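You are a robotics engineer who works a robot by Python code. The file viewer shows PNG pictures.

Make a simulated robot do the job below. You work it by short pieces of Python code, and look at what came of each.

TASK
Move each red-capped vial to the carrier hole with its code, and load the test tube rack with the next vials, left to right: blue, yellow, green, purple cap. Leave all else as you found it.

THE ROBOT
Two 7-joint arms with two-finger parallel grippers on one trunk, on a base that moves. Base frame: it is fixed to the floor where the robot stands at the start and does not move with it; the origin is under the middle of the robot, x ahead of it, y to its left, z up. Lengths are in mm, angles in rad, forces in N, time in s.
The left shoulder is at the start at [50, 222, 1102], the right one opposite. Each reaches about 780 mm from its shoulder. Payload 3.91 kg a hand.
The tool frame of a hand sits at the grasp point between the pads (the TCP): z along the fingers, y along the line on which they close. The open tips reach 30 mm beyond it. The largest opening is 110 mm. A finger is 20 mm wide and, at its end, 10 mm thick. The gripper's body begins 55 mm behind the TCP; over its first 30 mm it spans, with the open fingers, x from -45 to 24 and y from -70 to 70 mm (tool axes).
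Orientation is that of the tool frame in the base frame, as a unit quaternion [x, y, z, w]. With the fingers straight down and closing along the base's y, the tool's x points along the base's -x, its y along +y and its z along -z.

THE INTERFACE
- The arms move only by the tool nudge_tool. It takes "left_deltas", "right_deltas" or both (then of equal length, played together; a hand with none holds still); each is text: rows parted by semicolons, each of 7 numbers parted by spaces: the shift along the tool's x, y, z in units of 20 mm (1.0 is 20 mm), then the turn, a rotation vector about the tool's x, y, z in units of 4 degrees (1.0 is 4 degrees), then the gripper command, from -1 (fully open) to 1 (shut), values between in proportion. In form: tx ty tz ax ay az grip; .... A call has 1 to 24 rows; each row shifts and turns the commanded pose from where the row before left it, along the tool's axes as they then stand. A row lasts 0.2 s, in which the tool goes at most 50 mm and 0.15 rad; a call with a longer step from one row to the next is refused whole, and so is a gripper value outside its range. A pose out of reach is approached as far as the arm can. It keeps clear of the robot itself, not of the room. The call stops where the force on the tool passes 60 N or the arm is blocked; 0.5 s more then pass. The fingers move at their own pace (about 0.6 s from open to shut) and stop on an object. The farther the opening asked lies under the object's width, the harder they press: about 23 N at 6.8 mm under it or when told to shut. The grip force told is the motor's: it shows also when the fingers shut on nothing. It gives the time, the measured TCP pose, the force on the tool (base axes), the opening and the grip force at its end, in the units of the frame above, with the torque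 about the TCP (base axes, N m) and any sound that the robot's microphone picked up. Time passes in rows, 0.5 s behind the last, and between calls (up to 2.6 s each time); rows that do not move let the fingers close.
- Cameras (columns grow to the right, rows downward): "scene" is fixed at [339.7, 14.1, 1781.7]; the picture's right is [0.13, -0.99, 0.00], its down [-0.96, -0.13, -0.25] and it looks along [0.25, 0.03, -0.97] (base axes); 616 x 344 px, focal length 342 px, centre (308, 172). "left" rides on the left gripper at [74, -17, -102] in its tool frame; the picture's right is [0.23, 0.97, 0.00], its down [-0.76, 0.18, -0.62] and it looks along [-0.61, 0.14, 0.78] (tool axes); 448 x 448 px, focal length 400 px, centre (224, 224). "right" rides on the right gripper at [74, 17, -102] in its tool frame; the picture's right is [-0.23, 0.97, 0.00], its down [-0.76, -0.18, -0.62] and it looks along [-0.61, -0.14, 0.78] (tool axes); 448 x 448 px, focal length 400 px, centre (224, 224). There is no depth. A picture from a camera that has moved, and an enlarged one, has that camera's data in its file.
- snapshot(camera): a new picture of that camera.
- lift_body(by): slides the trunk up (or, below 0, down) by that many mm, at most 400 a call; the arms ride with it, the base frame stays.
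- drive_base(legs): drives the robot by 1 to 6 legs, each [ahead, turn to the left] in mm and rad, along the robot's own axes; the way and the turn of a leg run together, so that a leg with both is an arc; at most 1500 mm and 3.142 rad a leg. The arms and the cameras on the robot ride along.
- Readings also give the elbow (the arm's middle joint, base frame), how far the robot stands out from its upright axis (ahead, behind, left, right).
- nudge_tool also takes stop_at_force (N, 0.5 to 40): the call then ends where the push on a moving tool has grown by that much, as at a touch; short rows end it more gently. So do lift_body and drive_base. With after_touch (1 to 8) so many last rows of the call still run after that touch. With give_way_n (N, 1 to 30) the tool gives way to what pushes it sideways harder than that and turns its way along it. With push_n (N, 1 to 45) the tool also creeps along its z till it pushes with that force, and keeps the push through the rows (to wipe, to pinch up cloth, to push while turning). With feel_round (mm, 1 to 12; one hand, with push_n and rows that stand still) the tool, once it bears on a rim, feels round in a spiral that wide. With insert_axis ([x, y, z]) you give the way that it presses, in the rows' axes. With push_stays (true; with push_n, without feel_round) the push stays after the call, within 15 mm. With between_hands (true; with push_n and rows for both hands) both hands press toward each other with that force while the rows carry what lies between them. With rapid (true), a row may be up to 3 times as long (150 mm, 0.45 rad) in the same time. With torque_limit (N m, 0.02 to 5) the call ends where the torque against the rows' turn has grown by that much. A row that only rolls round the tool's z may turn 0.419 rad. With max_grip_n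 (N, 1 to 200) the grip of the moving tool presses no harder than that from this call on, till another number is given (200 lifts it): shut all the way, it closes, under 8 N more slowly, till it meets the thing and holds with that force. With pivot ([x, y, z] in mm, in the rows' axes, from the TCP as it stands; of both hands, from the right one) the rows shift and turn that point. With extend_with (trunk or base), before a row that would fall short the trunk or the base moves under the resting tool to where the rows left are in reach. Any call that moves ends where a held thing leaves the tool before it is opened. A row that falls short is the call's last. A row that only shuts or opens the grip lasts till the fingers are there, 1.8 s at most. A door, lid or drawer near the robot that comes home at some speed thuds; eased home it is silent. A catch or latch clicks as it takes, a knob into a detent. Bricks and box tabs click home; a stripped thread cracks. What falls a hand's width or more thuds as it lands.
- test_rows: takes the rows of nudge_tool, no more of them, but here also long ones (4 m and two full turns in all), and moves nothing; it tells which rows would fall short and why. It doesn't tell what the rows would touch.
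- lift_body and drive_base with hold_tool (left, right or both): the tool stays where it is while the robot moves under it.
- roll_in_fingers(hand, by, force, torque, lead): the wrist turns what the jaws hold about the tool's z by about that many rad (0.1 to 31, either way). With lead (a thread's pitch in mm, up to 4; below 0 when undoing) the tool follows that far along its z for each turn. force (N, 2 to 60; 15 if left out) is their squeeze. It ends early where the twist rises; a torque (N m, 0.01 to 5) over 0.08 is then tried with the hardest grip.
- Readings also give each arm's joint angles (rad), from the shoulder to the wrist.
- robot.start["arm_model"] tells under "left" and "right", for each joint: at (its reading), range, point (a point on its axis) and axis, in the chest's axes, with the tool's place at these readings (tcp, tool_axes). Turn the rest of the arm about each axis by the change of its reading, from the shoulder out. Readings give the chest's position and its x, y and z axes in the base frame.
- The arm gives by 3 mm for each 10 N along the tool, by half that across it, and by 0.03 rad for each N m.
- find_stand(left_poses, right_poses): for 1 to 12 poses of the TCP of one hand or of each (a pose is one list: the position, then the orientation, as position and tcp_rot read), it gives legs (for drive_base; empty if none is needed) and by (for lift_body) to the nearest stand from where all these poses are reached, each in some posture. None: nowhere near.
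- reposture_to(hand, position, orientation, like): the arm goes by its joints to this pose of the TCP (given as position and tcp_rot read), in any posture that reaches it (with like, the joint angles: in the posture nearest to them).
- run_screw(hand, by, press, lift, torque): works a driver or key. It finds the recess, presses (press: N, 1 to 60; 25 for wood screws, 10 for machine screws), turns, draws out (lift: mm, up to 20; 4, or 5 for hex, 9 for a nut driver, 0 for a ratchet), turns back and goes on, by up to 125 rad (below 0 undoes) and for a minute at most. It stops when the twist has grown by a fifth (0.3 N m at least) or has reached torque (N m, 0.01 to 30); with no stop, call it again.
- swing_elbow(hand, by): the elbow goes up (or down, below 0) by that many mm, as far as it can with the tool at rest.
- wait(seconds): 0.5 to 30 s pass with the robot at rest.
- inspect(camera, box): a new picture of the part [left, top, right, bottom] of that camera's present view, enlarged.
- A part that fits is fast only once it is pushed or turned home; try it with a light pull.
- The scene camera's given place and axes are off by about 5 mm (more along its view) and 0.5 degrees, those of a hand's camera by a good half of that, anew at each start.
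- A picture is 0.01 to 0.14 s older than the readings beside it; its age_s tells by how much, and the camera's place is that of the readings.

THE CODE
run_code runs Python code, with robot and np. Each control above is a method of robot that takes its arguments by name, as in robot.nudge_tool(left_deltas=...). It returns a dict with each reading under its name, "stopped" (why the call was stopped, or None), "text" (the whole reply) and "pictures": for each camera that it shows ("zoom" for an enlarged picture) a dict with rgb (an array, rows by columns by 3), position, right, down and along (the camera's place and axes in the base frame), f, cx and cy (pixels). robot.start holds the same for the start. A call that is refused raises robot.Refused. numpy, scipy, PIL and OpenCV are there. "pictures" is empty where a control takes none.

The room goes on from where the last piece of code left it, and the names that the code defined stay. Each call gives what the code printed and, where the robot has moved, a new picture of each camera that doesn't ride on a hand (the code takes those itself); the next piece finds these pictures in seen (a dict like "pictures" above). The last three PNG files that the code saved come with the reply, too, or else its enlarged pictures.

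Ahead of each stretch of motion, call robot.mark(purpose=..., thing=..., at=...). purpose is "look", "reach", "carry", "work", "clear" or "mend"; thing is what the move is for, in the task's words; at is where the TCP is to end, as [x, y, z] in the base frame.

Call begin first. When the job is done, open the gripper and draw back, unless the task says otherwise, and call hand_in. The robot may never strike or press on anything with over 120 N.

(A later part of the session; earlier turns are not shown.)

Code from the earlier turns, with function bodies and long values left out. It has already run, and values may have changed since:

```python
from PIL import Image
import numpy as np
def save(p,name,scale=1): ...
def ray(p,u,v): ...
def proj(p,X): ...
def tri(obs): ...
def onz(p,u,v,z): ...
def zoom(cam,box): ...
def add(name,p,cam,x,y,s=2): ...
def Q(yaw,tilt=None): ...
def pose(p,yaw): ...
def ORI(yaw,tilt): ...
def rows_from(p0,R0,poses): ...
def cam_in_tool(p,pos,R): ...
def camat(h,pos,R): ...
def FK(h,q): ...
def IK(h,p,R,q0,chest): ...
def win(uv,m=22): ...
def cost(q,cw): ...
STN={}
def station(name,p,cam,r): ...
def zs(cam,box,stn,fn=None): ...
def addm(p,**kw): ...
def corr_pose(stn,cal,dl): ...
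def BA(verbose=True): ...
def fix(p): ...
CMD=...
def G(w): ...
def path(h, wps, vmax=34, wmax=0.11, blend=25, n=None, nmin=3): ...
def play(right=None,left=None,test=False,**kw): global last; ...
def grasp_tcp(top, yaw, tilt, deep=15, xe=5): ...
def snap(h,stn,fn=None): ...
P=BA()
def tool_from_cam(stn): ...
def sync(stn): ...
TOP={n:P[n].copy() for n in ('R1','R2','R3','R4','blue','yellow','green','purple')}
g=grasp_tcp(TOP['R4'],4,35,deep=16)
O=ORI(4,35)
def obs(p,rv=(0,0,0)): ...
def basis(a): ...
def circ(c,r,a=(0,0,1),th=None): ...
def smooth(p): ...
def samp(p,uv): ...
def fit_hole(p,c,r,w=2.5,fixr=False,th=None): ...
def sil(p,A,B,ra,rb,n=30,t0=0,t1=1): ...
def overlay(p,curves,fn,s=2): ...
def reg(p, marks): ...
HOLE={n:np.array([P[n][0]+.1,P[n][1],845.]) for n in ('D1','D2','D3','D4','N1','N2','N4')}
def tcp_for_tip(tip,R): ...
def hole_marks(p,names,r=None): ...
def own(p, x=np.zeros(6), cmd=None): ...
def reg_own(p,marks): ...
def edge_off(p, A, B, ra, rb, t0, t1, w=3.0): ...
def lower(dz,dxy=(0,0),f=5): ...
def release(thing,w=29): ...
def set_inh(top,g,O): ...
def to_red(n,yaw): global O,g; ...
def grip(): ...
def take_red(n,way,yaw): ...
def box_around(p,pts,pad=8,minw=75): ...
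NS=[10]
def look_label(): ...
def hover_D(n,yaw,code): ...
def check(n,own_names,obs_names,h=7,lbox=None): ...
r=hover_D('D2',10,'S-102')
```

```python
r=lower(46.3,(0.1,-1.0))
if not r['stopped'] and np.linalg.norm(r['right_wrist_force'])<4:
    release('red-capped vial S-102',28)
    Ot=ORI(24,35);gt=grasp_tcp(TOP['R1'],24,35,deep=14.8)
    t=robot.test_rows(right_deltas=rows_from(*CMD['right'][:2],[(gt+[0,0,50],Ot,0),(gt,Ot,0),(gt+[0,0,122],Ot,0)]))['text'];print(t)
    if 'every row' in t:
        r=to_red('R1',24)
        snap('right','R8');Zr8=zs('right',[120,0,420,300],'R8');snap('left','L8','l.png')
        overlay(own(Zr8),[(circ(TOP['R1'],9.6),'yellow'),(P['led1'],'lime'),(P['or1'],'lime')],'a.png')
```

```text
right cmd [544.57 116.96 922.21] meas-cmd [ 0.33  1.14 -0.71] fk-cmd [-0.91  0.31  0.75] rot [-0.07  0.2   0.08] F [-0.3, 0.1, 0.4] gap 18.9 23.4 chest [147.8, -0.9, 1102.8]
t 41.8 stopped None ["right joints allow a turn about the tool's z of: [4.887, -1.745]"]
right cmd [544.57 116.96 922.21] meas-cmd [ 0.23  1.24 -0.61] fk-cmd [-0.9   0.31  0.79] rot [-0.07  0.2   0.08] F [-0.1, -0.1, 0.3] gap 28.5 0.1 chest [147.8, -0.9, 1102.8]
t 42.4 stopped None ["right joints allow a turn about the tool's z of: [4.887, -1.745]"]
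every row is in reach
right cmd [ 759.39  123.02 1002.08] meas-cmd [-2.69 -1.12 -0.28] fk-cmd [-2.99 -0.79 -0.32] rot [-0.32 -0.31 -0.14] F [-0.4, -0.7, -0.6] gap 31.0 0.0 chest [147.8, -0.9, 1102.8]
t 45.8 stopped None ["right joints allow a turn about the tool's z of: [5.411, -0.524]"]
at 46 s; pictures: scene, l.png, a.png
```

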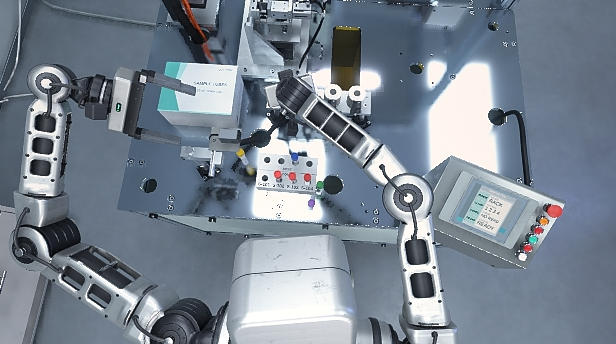

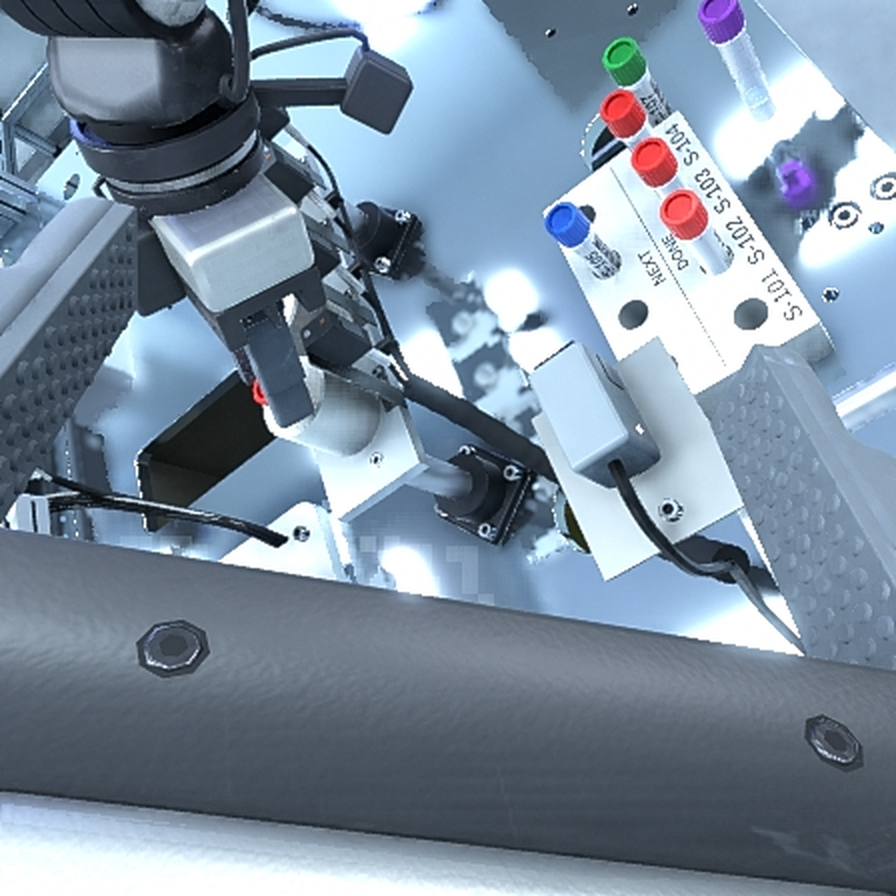

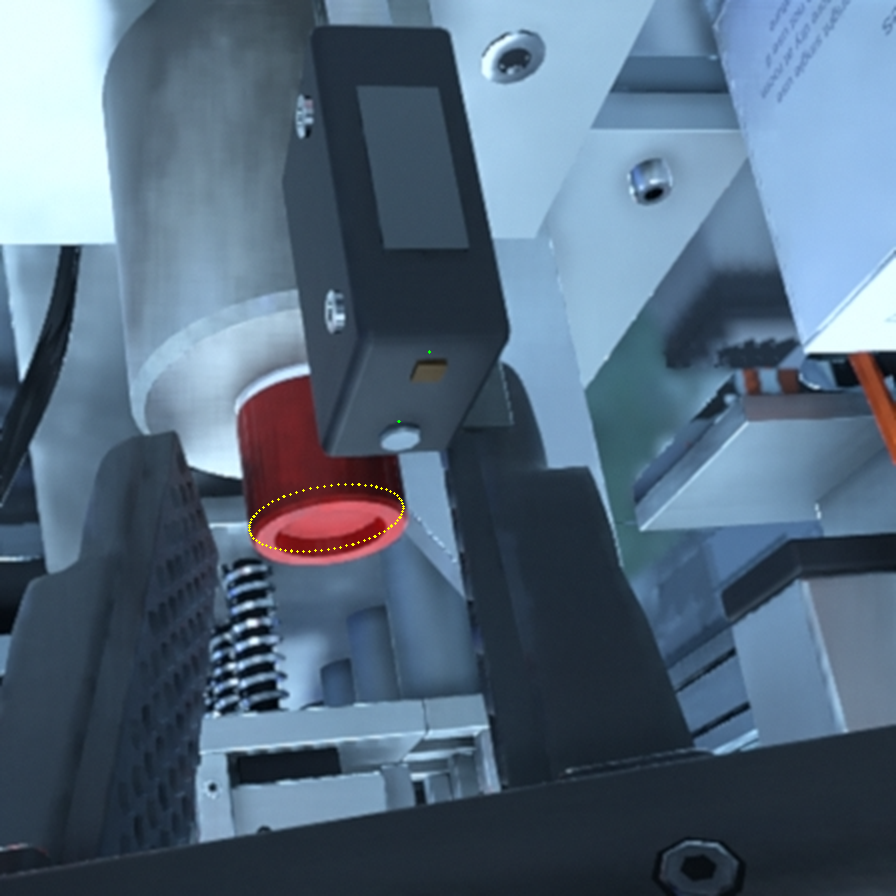

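```python
grip();set_inh(TOP['R1']+[1.2,0.5,1.0],g,O)
O2=ORI(10,35);tgt=tcp_for_tip(HOLE['D1']+[0.5,-0.5,7],O2)
robot.mark(purpose='carry',thing='red-capped vial from rack holder 1 to carrier hole S-101',at=(tgt-[0,0,46]).tolist())
Om=ORI(19,35)
r=play(right=path('right',[(g+[0,0,122],O,1.),(tcp_for_tip([686,138,1014],Om),Om,1.),(tcp_for_tip([560,158,935],O2),O2,1.),(tgt,O2,1.)],blend=14,vmax=30))
la,lb=look_label();Image.open('a.png').save('d.png')
qr,ql=check('D1',['N1','N2','N4'],['N2'])
```

```text
right cmd [ 759.39  123.02 1002.08] meas-cmd [-2.69 -1.02 -0.38] fk-cmd [-3.3  -0.67 -0.02] rot [-0.32 -0.31 -0.14] F [0.2, -0.3, -0.3] gap 19.4 22.8 chest [147.8, -0.9, 1102.8]
t 46.4 stopped None ["right joints allow a turn about the tool's z of: [5.411, -0.524]"]
right cmd [542.06 157.32 967.51] meas-cmd [-1.76  2.38 -2.71] fk-cmd [-1.25  2.23 -1.87] rot [-0.27 -0.07  0.02] F [0.1, 0.6, -0.4] gap 19.4 22.9 chest [148.1, -0.8, 1101.1]
t 50.2 stopped None ["right joints allow a turn about the tool's z of: [4.887, -1.571]"]
N1 [1.64 0.12] 11.57 25 | N2 [ 1.99 -2.59] 9.33 47 | 
own [-0.94  2.19 -0.67  1.29  0.88  0.48] 0.2
N2 [ 0.67 -0.6 ] 9.41 89 | 
reg [ 1.04  1.16 -0.51] 0.0
[(1.55, 0.0), (1.8, 0.1), (1.92, 0.15), (2.52, -0.25), None] [array([-0.04,  1.  ,  0.  ])]
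[(2.1, 0.0), (-0.23, 0.25), (-0.28, 0.25), (-0.15, 0.0), (-0.2, 0.0)] [array([1.  , 0.09, 0.  ])]
at 50 s; pictures: scene, d.png, a.png, b.png
```

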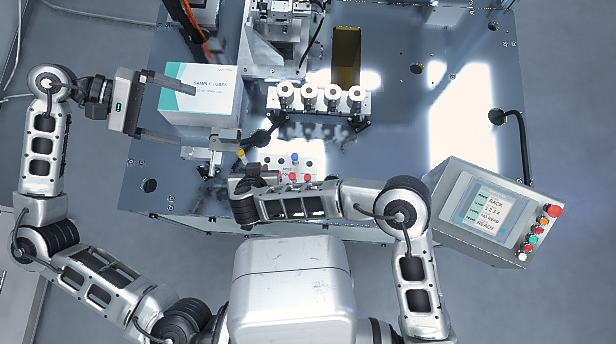

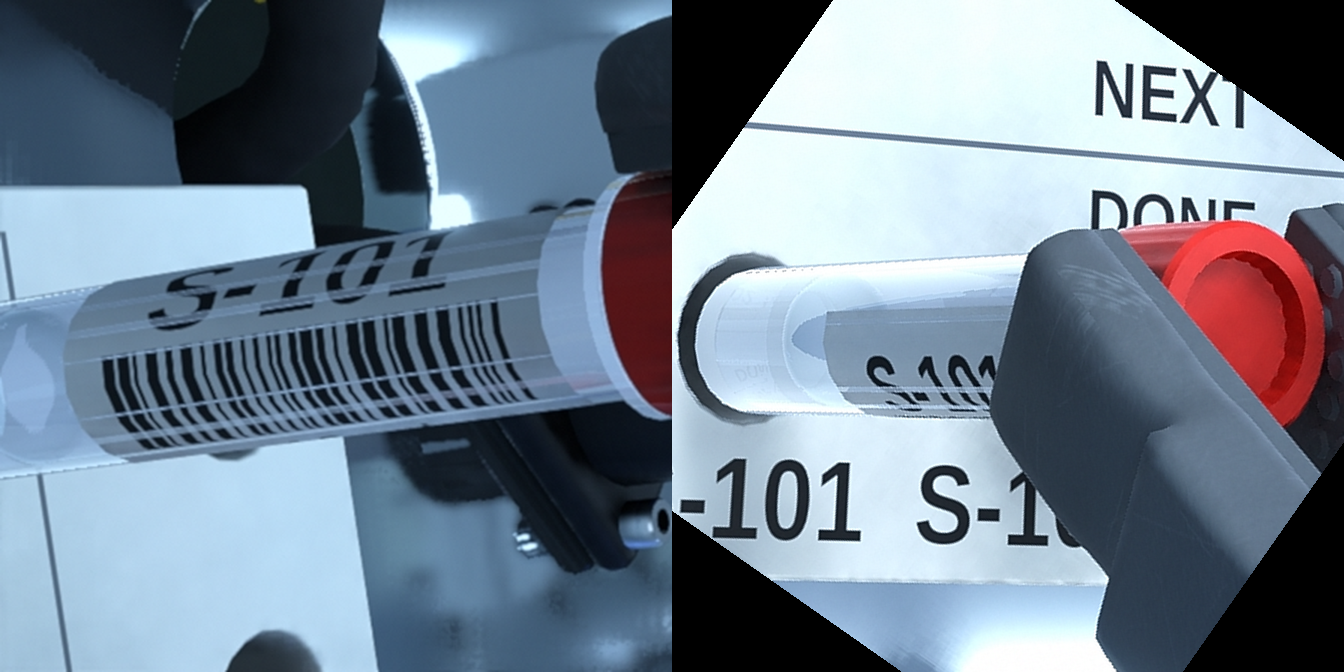

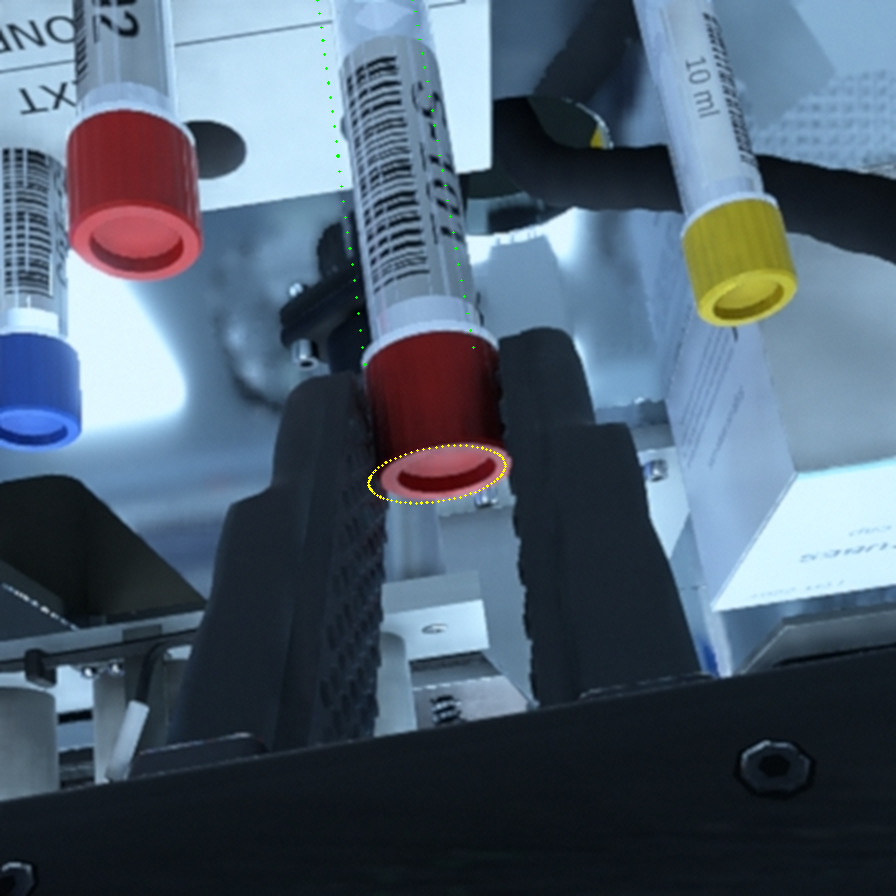

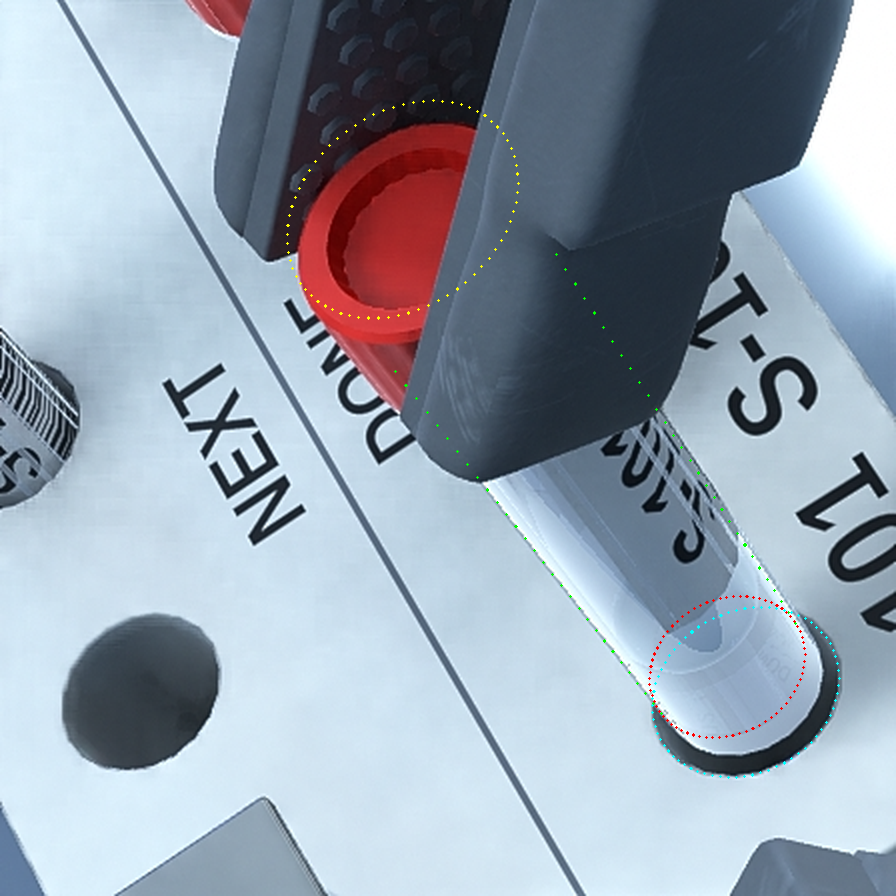

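```python
qr,ql=check('D1',['N2'],['N2'])
k=str(NS[0]);Zr_y=zs('right',[248,0,448,200],'R'+k);xy_own=reg_own(qr,hole_marks(own(qr),['N2']));Qr_y=own(Zr_y,xy_own);Qr_full=own(snap('right','R'+k,'r.png'),xy_own)
Zs7=zs('scene',[270,72,372,129],'S');Zl13=zs('left',[85,60,245,220],'L'+k)
for i in (1,2,3):
    HOLE['H%d'%i]=np.r_[TOP['R%d'%i][:2],968.8]
for i in (1,2,3,4):
    print(i,HOLE['H%d'%i],fit_hole(fix(Zs7),HOLE['H%d'%i],9),fit_hole(obs(Zl13),HOLE['H%d'%i],9))
```

```text
N2 [ 2.01 -2.49] 9.25 47 | 
own [-0.96  2.11 -0.67  1.25  0.89  0.45] 0.2
N2 [ 0.66 -0.6 ] 9.41 89 | 
reg [ 1.04  1.15 -0.5 ] 0.0
[(1.5, 0.0), (1.75, 0.1), (1.85, 0.1), (2.37, -0.25), None] [array([-0.04,  1.  ,  0.  ])]
[(2.15, -0.1), (-0.23, 0.25), (-0.28, 0.25), (-0.15, 0.0), (-0.2, 0.0)] [array([1.  , 0.09, 0.  ])]
N2 [ 2.01 -2.49] 9.25 47 | 
own [-0.96  2.11 -0.67  1.25  0.89  0.45] 0.2
1 [771.36 128.35 968.8 ] (array([770.97, 128.4 , 968.8 ]), 9.05, 88) (array([771.98, 128.08, 968.8 ]), 9.05, 80)
2 [775.59  65.79 968.8 ] (array([775.33,  65.79, 968.8 ]), 9.03, 88) (array([776.61,  65.19, 968.8 ]), 9.02, 68)
3 [779.79   3.36 968.8 ] (array([779.67,   3.3 , 968.8 ]), 9.05, 87) (array([781.16,   2.41, 968.8 ]), 9.02, 66)
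4 [784.   -59.25 968.8 ] (array([784.01, -59.36, 968.8 ]), 9.06, 85) (array([785.71, -60.52, 968.8 ]), 8.99, 59)
at 50 s; pictures: a.png, b.png, r.png
```

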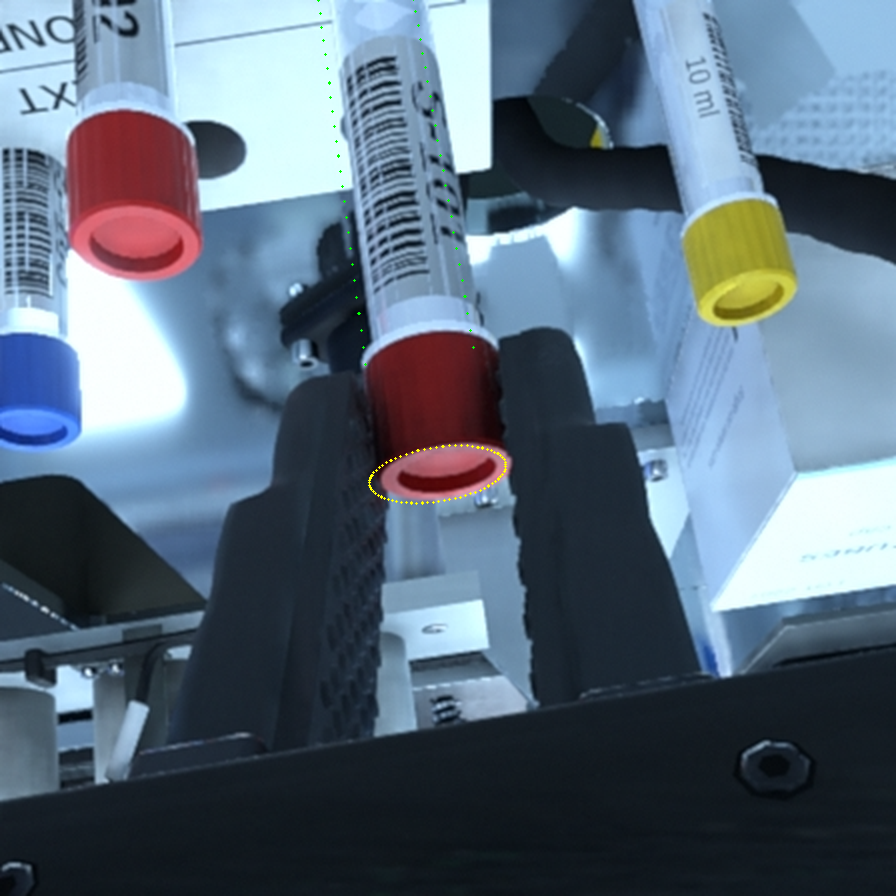

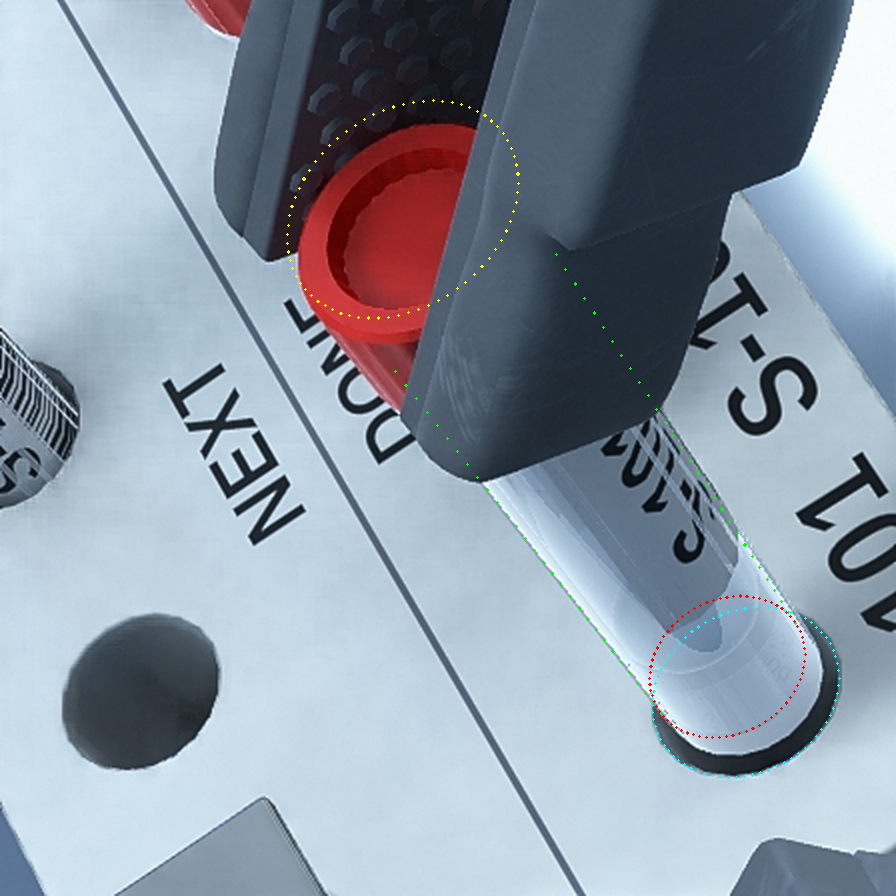

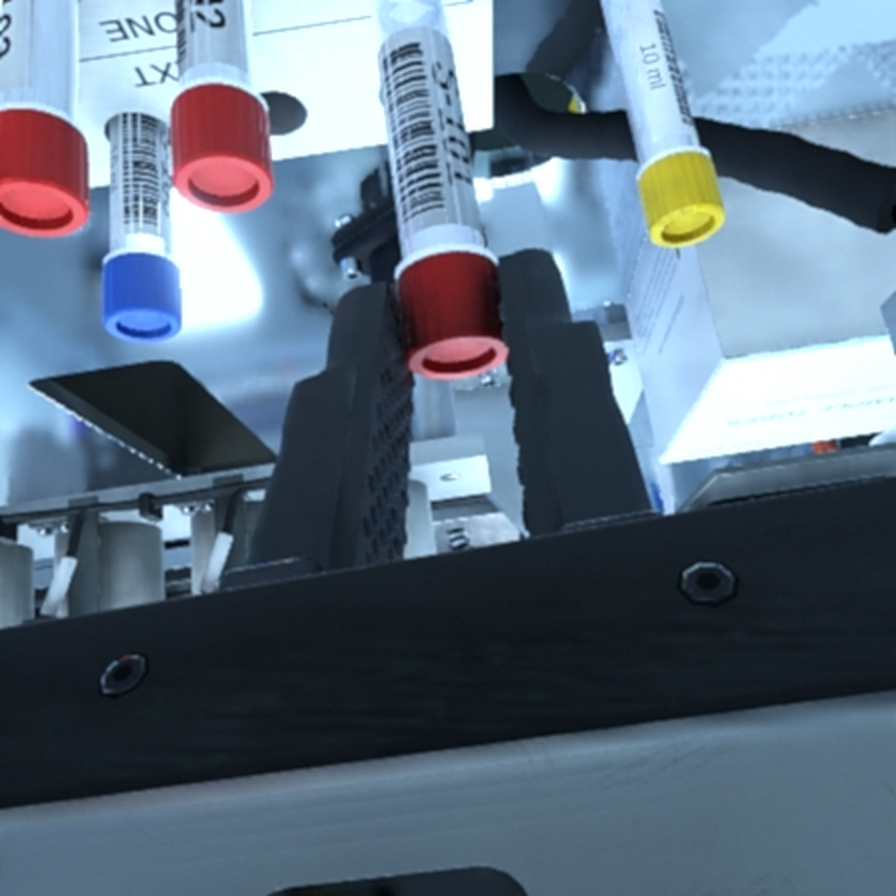

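```python
for i in (1,2,3,4): HOLE['H%d'%i]=fit_hole(fix(Zs7),HOLE['H%d'%i],9)[0]
def lower(dz,dxy=(0,0),f=5):
    p0,R,_=CMD['right'];n=int(np.ceil((dz-2.5)/4.9));d=np.r_[dxy,0]
    return play(right=[(p0+d-[0,0,z],R,1.) for z in np.linspace(2.5,dz,n+1)],stop_at_force=f)
r=lower(45.3,(0.3,-1.9))
if not r['stopped'] and np.linalg.norm(r['right_wrist_force'])<4:
    Q_low=snap('right','R9','r.png');Zr_y2=zs('right',[248,50,448,250],'R9')
    release('red-capped vial S-101',28)
    p0,R,_=CMD['right'];O=ORI(18,35);g=grasp_tcp(TOP['blue'],18,35,deep=14.3)
    robot.mark(purpose='reach',thing='blue-capped vial',at=g.tolist())
    rp=path('right',[(p0+[0,0,42],R,G(28)),(g+[-3,3,42],O,G(38)),(g+[0,0,14],O,G(38))],blend=14,vmax=28)+[(g+[0,0,5],O,G(35)),(g,O,G(32))]
    r=play(right=rp)
    snap('right','R10');Zr8=zs('right',[120,0,420,300],'R10');snap('left','L10','l.png')
    overlay(own(Zr8),[(circ(TOP['blue'],9.6),'yellow')],'a.png')
```

```text
right cmd [542.36 155.42 922.21] meas-cmd [-1.16  1.88 -0.51] fk-cmd [-1.5   1.36 -0.91] rot [-0.27 -0.07  0.02] F [0.2, -0.1, -0.4] gap 19.4 22.6 chest [148.1, -0.7, 1101.1]
t 52.6 stopped None ["right joints allow a turn about the tool's z of: [4.887, -1.745]"]
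right cmd [542.36 155.42 922.21] meas-cmd [-1.06  1.68 -0.61] fk-cmd [-1.58  1.26 -0.96] rot [-0.21  0.04 -0.2 ] F [0.3, 0.0, 0.1] gap 28.4 0.0 chest [148.1, -0.8, 1101.1]
t 53.2 stopped None ["right joints allow a turn about the tool's z of: [4.887, -1.745]"]
right cmd [600.27  78.28 922.34] meas-cmd [ 0.53 -0.58  0.96] fk-cmd [ 0.62  0.1  -1.62] rot [-0.15 -0.02 -0.31] F [-0.3, 0.9, -0.2] gap 32.1 0.2 chest [149.0, -0.1, 1101.2]
t 55.7 stopped None ["right joints allow a turn about the tool's z of: [5.236, -1.571]"]
at 56 s; pictures: scene, r.png, l.png, a.png
```

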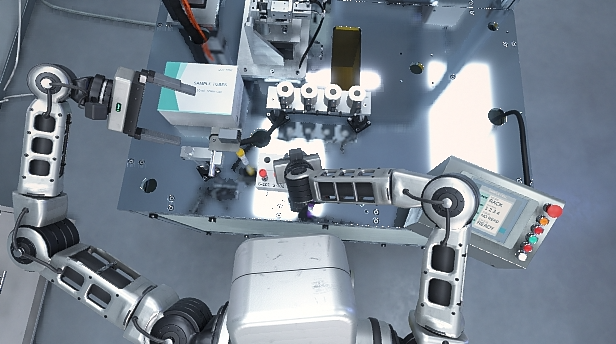

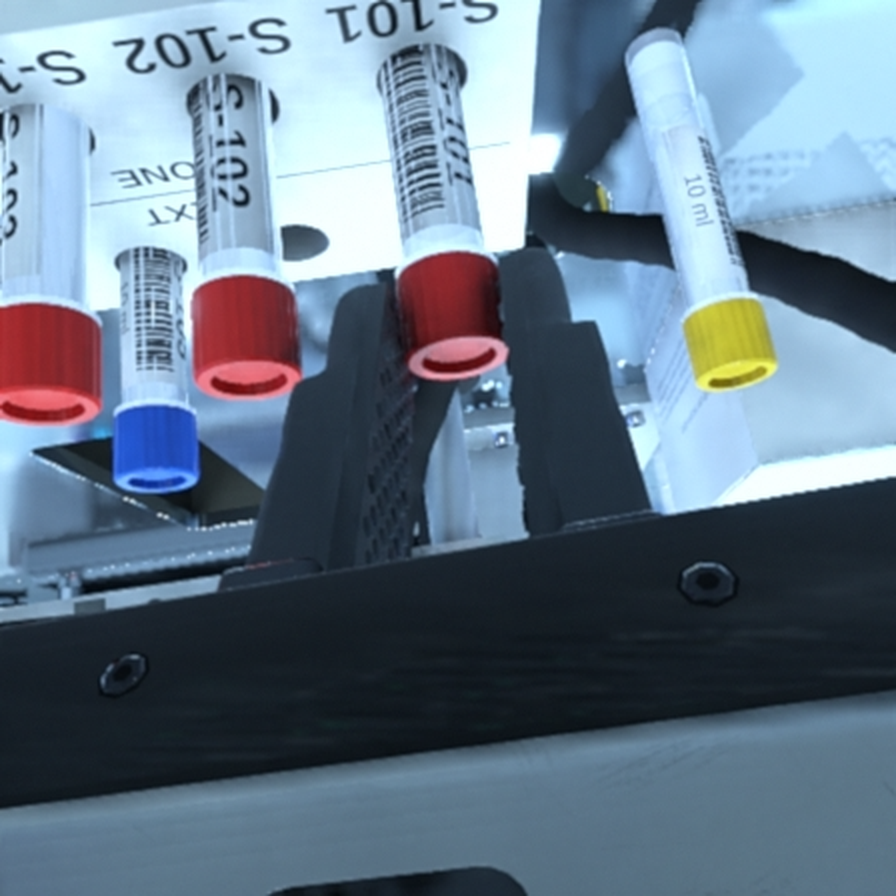

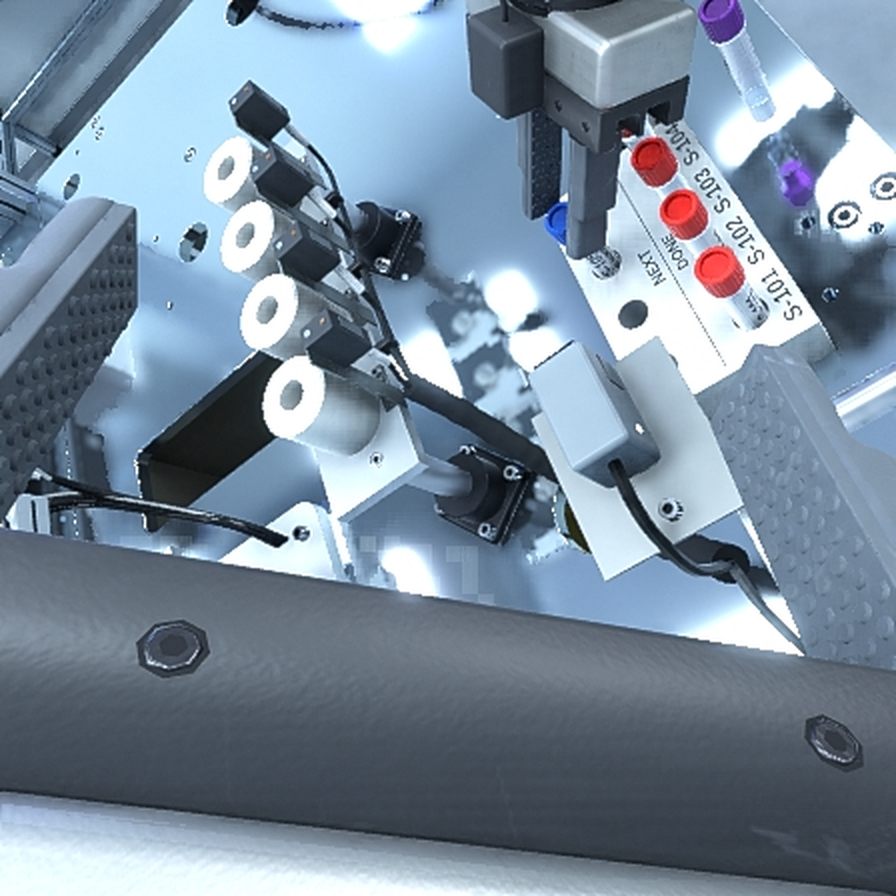

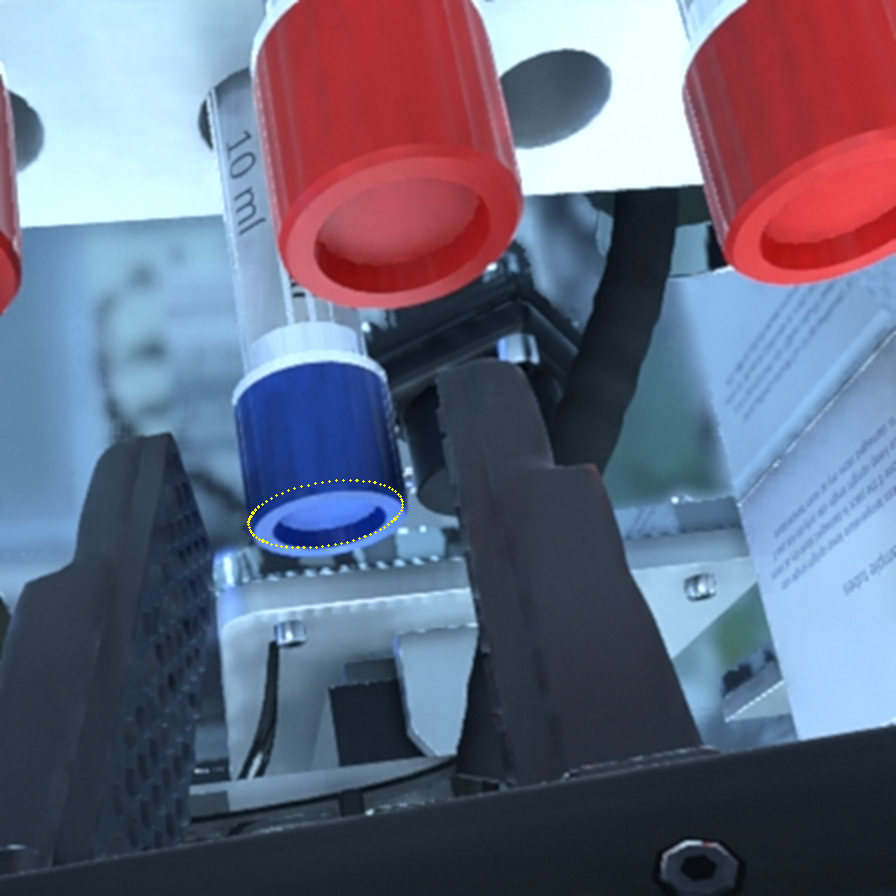

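```python
Zs8=zs('scene',[236,25,338,82],'S');Zs9=zs('scene',[236,0,338,57],'S');Zs10=zs('scene',[320,15,440,85],'S');Zl14=zs('left',[0,200,200,300],'L10')
grip();set_inh(TOP['blue']+[0,0,1.0],g,O)
def hover_H(n,yaw,tilt,thing,first,h=8,bias=(0,0,0)):
    O2=ORI(yaw,tilt);H=HOLE[n]+bias;tgt=tcp_for_tip(H+[0,0,h],O2)
    robot.mark(purpose='carry',thing=thing,at=tcp_for_tip(H-[0,0,83],O2).tolist())
    rp=path('right',first+[(tcp_for_tip(H+[-85,-5,44],O2),O2,1.),(tcp_for_tip(H+[-4,0,42],O2),O2,1.),(tgt+[0,0,6],O2,1.)],blend=14,vmax=30)+[(tgt,O2,1.)]
    return play(right=rp)
r=hover_H('H1',24,35,'blue-capped vial to rack holder 1',[(g+[0,0,62],O,1.)],bias=(1,0.5,0))
snap('right','R30','r.png');snap('left','L30');Zl15=zs('left',[40,110,200,270],'L30','b.png');save(Zs8,'c.png',2)
```

```text
right cmd [600.27  78.28 922.34] meas-cmd [ 0.43 -0.58  0.86] fk-cmd [ 0.62  0.1  -1.62] rot [-0.15 -0.02 -0.31] F [-0.4, -0.6, 0.3] gap 19.1 22.8 chest [149.0, -0.1, 1101.2]
t 56.2 stopped None ["right joints allow a turn about the tool's z of: [5.236, -1.571]"]
right cmd [ 759.99  123.57 1092.81] meas-cmd [ 0.11  0.23 -0.51] fk-cmd [ 0.21  0.48 -0.75] rot [-0.3  -0.41 -0.15] F [-0.9, 0.2, -0.1] gap 19.1 22.9 chest [149.0, -0.2, 1101.2]
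t 59.5 stopped None ["right joints allow a turn about the tool's z of: [5.585, -0.349]"]
at 60 s; pictures: scene, r.png, b.png, c.png
```

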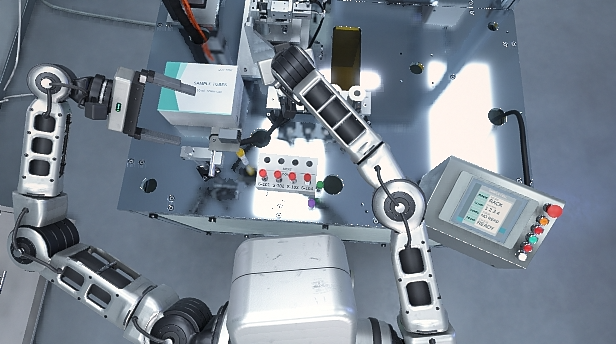

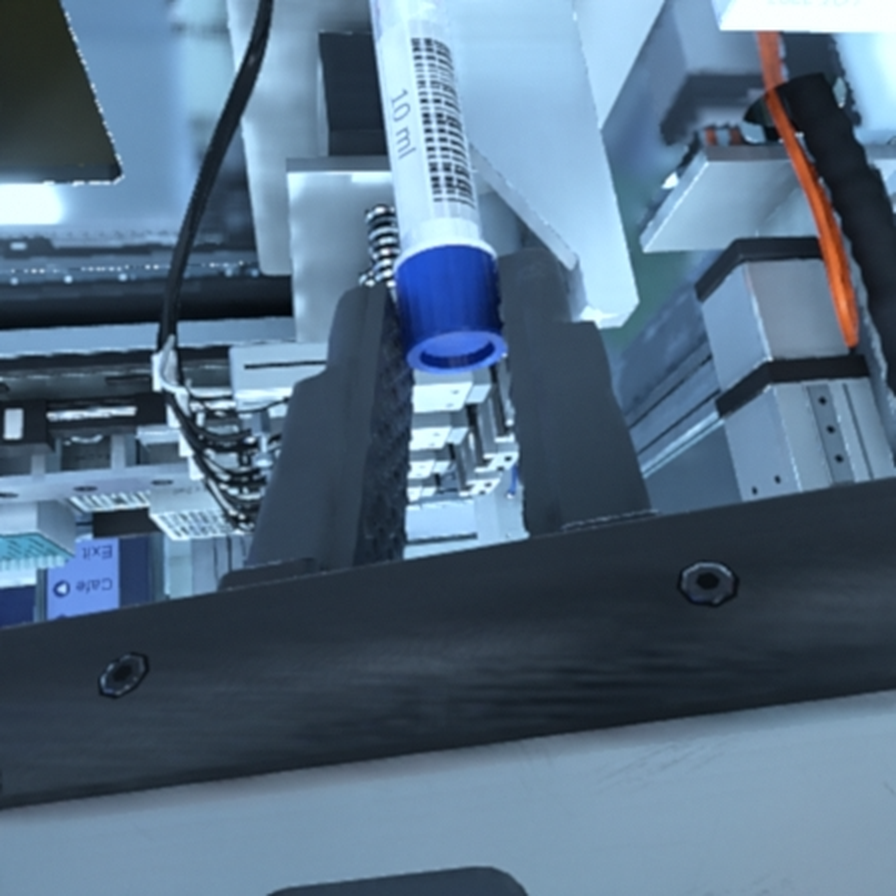

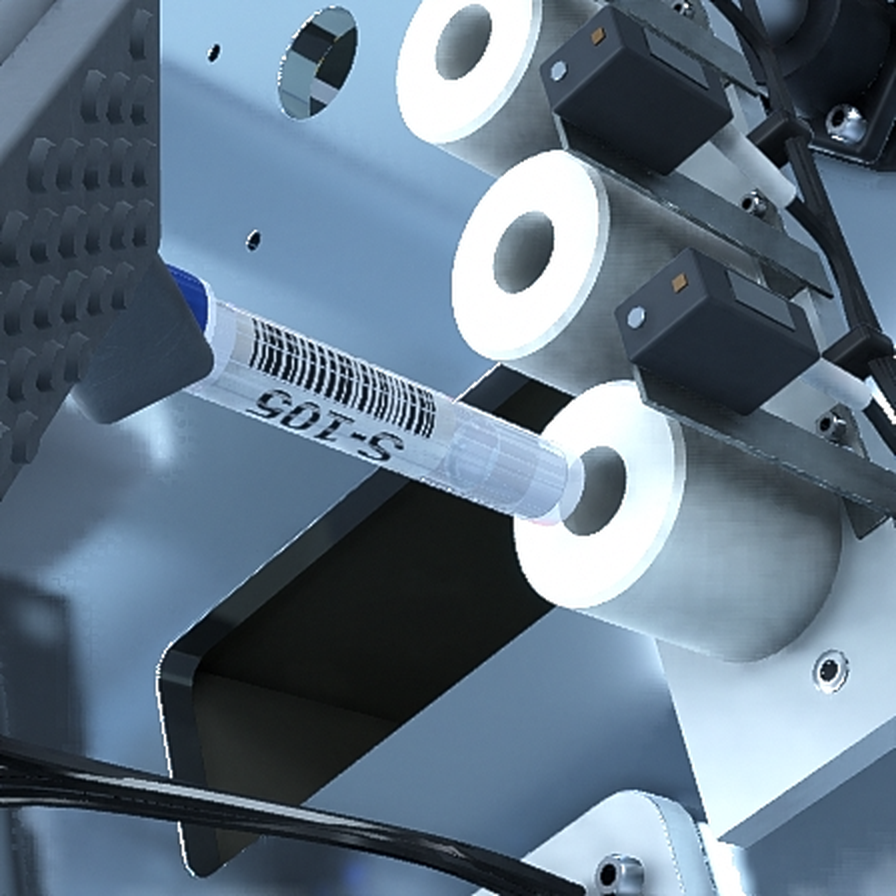

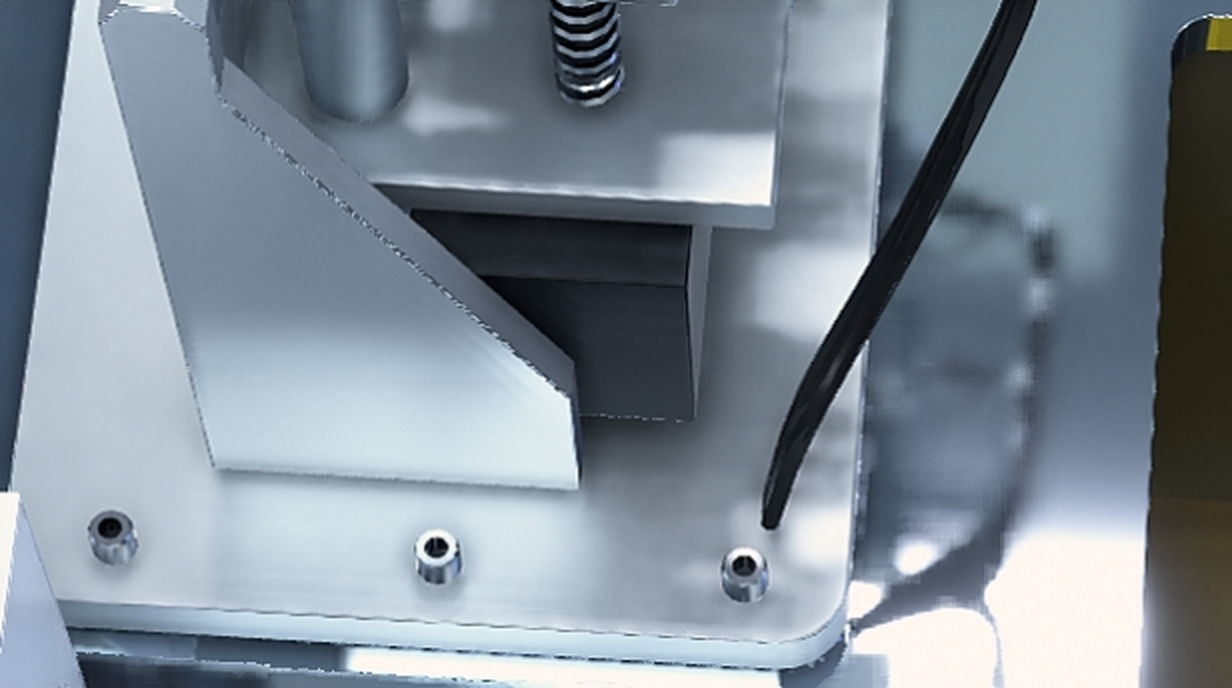

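```python
Zr9=zs('right',[110,0,330,220],'R30')
def show(q,n,fn,h=8):
    tip=HOLE[n]+[0,0,h];neck=tip+[0,0,82]
    e=[edge_off(q,neck,tip,8.0,7.7,*t) for t in ((.1,.3),(.3,.5),(.5,.65),(.65,.8),(.8,.98))]
    print([v and (float(v[0]),float(v[1])) for v in e],[v[2] for v in e if v][:1])
    overlay(q,[(c,'lime') for c in sil(q,neck,tip,8.0,7.7)]+[(circ(tip,7.7),'red'),(circ(tip+[0,0,101],9.7),'yellow'),(circ(tip+[0,0,83.5],9.7),'orange'),(circ(HOLE[n],9.03),'cyan')],fn)
ql=reg(Zl15,hole_marks(obs(Zl15),['H2','H3'])+[(P['led1'],(636/2,317/2)),(P['pbL'],(831/2,671/2))])
show(ql,'H1','b.png');show(own(Zr9),'H1','a.png')
```

```text
H2 [ 1.15 -0.44] 9.0 74 | H3 [ 1.32 -0.73] 8.95 69 | 
reg [ 2.47 -1.1  -3.14] 0.22
[(2.37, -0.25), (2.37, -0.15), (2.52, -0.15), (2.12, 0.25), (2.2, 0.3)] [array([0.72, 0.7 , 0.  ])]
[(0.17, -0.15), (0.2, -0.1), (0.32, -0.05), (0.42, 0.05), None] [array([-0.29,  0.96,  0.  ])]
at 60 s; pictures: b.png, a.png
```

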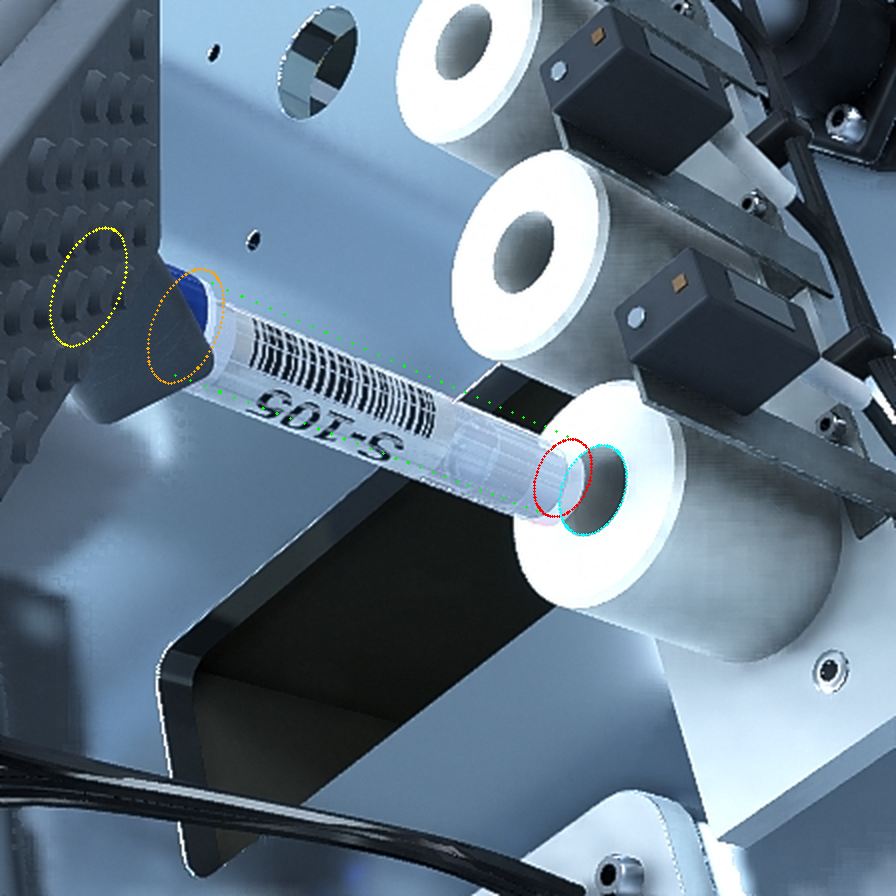

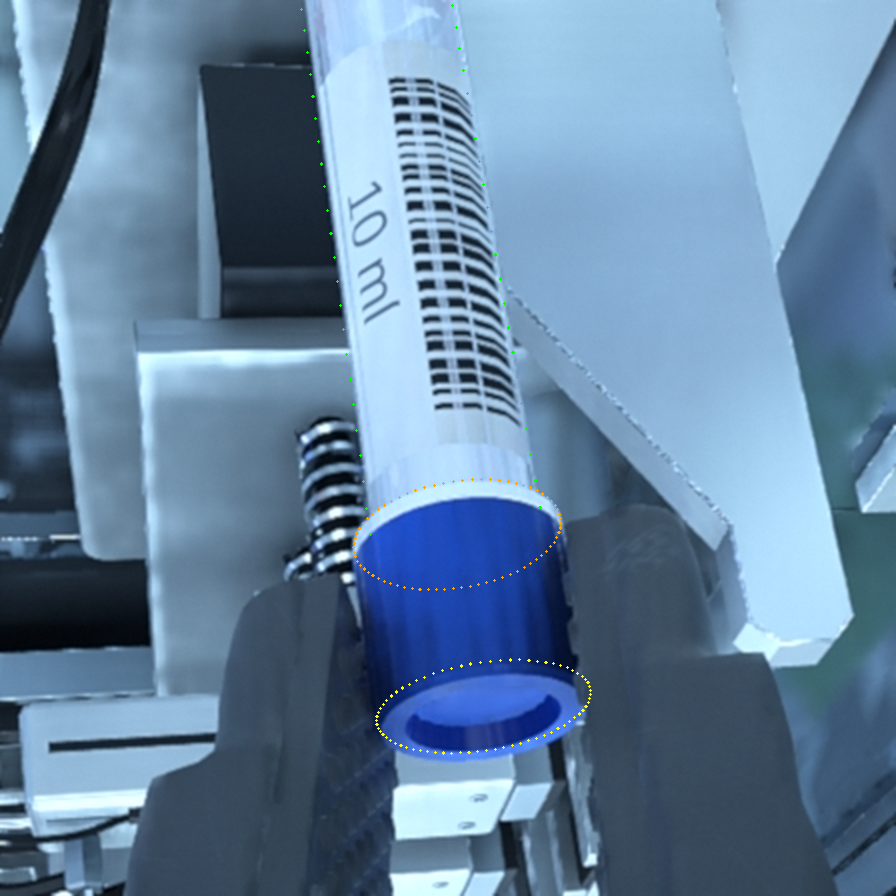

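```python
def raydist(a,b):
    n=np.cross(a[1],b[1]);return (b[0]-a[0])@n/np.linalg.norm(n)
prs=[((770,207),(136,354)),((773,228),(135,321)),((694,421),(200,66))]
for (a,b) in prs:
    X,e=tri([(fix(Zs8),a[0]/2,a[1]/2),(own(Zr9),b[0]/2,b[1]/2)])
    d0=raydist(ray(fix(Zs8),a[0]/2,a[1]/2),ray(own(Zr9),b[0]/2,b[1]/2))
    J=[raydist(ray(fix(Zs8),a[0]/2,a[1]/2),ray(own(Zr9,np.eye(6)[i]),b[0]/2,b[1]/2))-d0 for i in range(6)]
    print(X,round(d0,2),np.array(J))
print('cam reading - cmd', tool_from_cam('R30')[0]-CMD['right'][0], (tool_from_cam('R30')[1]*CMD['right'][1].inv()).as_rotvec()*1e3)
for s in ('R5','R12','R14','R16'):
    c=STN[s]['cmd'];t=tool_from_cam(s);print(s,t[0]-c[0],(t[1]*c[1].inv()).as_rotvec()*1e3)
z=zs('left',[100,155,175,230],'L30');q=dict(ql);q.update(rgb=z['rgb'],f=z['f'],cx=z['cx'],cy=z['cy']);q.pop('sm',None)
tip=HOLE['H1']+[2.3*.72,2.3*.7,8]
overlay(q,[(c,'lime') for c in sil(q,tip+[0,0,82],tip,8.0,7.7)]+[(circ(tip,7.7),'red'),(circ(HOLE['H1'],9.03),'cyan')],'b.png')
```

```text
[970.06 118.67 892.34] 0.64 [ 0.01 -0.99 -0.11 -0.2   0.02 -0.21]
[971.77 118.81 881.77] -0.32 [ 0.01 -0.99 -0.11 -0.21  0.02 -0.21]
[952.85 137.98 823.09] -0.29 [ 0.08 -0.99 -0.07 -0.27 -0.01 -0.19]
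cam reading - cmd [-0.46  1.64 -1.21] [-2.65 -4.29  2.55]
R5 [ 0.3  -0.04 -1.47] [-3.77  3.26 -3.77]
R12 [-1.9   1.35 -0.49] [-3.36  3.   -1.39]
R14 [-1.34  1.6   0.92] [-2.76  2.95  3.6 ]
R16 [-1.34  3.12 -1.02] [-3.17  0.76  4.33]
at 60 s; pictures: b.png
```

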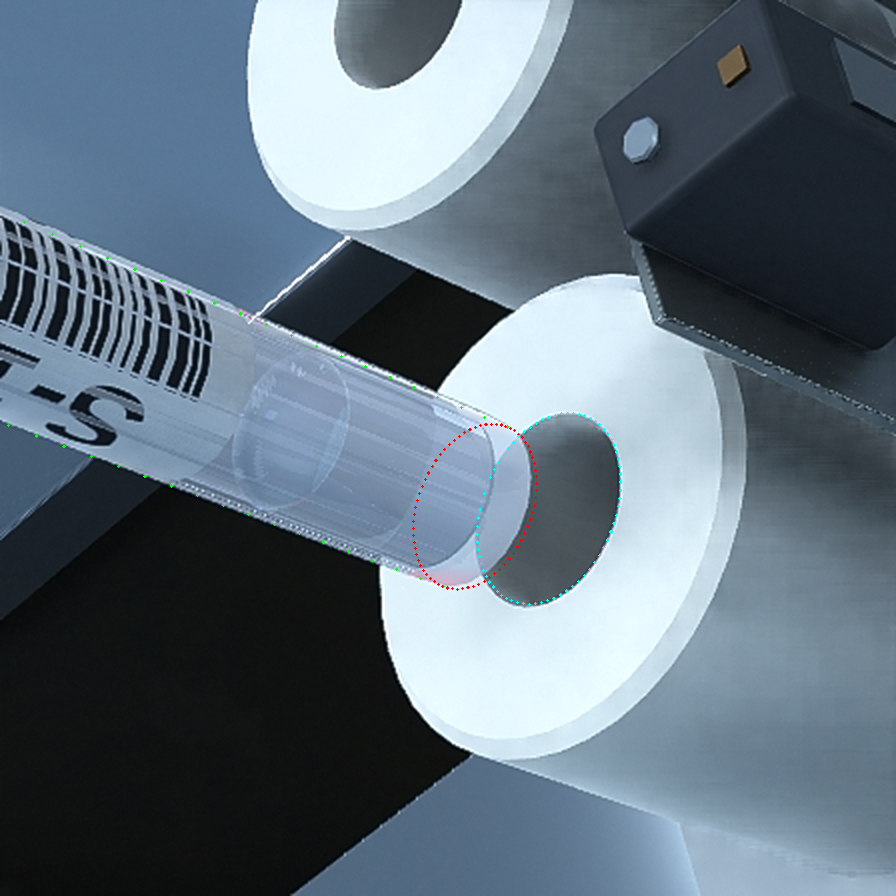

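```python
def lower(dz,dxy=(0,0),end=None,f=6):
    p0,R,_=CMD['right'];n=int(np.ceil((dz-2.5)/4.9));d=np.r_[dxy,0];e=d if end is None else np.r_[end,0]
    return play(right=[(p0+d+(e-d)*z/dz-[0,0,z],R,1.) for z in np.linspace(2.5,dz,n+1)],stop_at_force=f)
r=lower(90.3,(-2.1,-0.9),(-1.2,-0.6))
snap('left','L31');z=zs('left',[90,130,200,240],'L31','b.png');snap('right','R31');Zr8=zs('right',[120,0,420,300],'R31')
overlay(own(Zr8),[(circ(HOLE['H1']+[0,0,17.7],9.6),'yellow'),(P['led1'],'lime'),(P['or1'],'lime')],'a.png')
```

```text
right cmd [ 758.79  122.97 1002.51] meas-cmd [-1.39  1.03 -0.51] fk-cmd [-0.54  0.01 -0.88] rot [-0.47  0.07 -0.31] F [0.0, 1.1, 0.3] gap 19.1 22.8 chest [149.0, -0.1, 1101.1]
t 63.8 stopped None ["right joints allow a turn about the tool's z of: [5.411, -0.524]"]
at 64 s; pictures: scene, b.png, a.png
```

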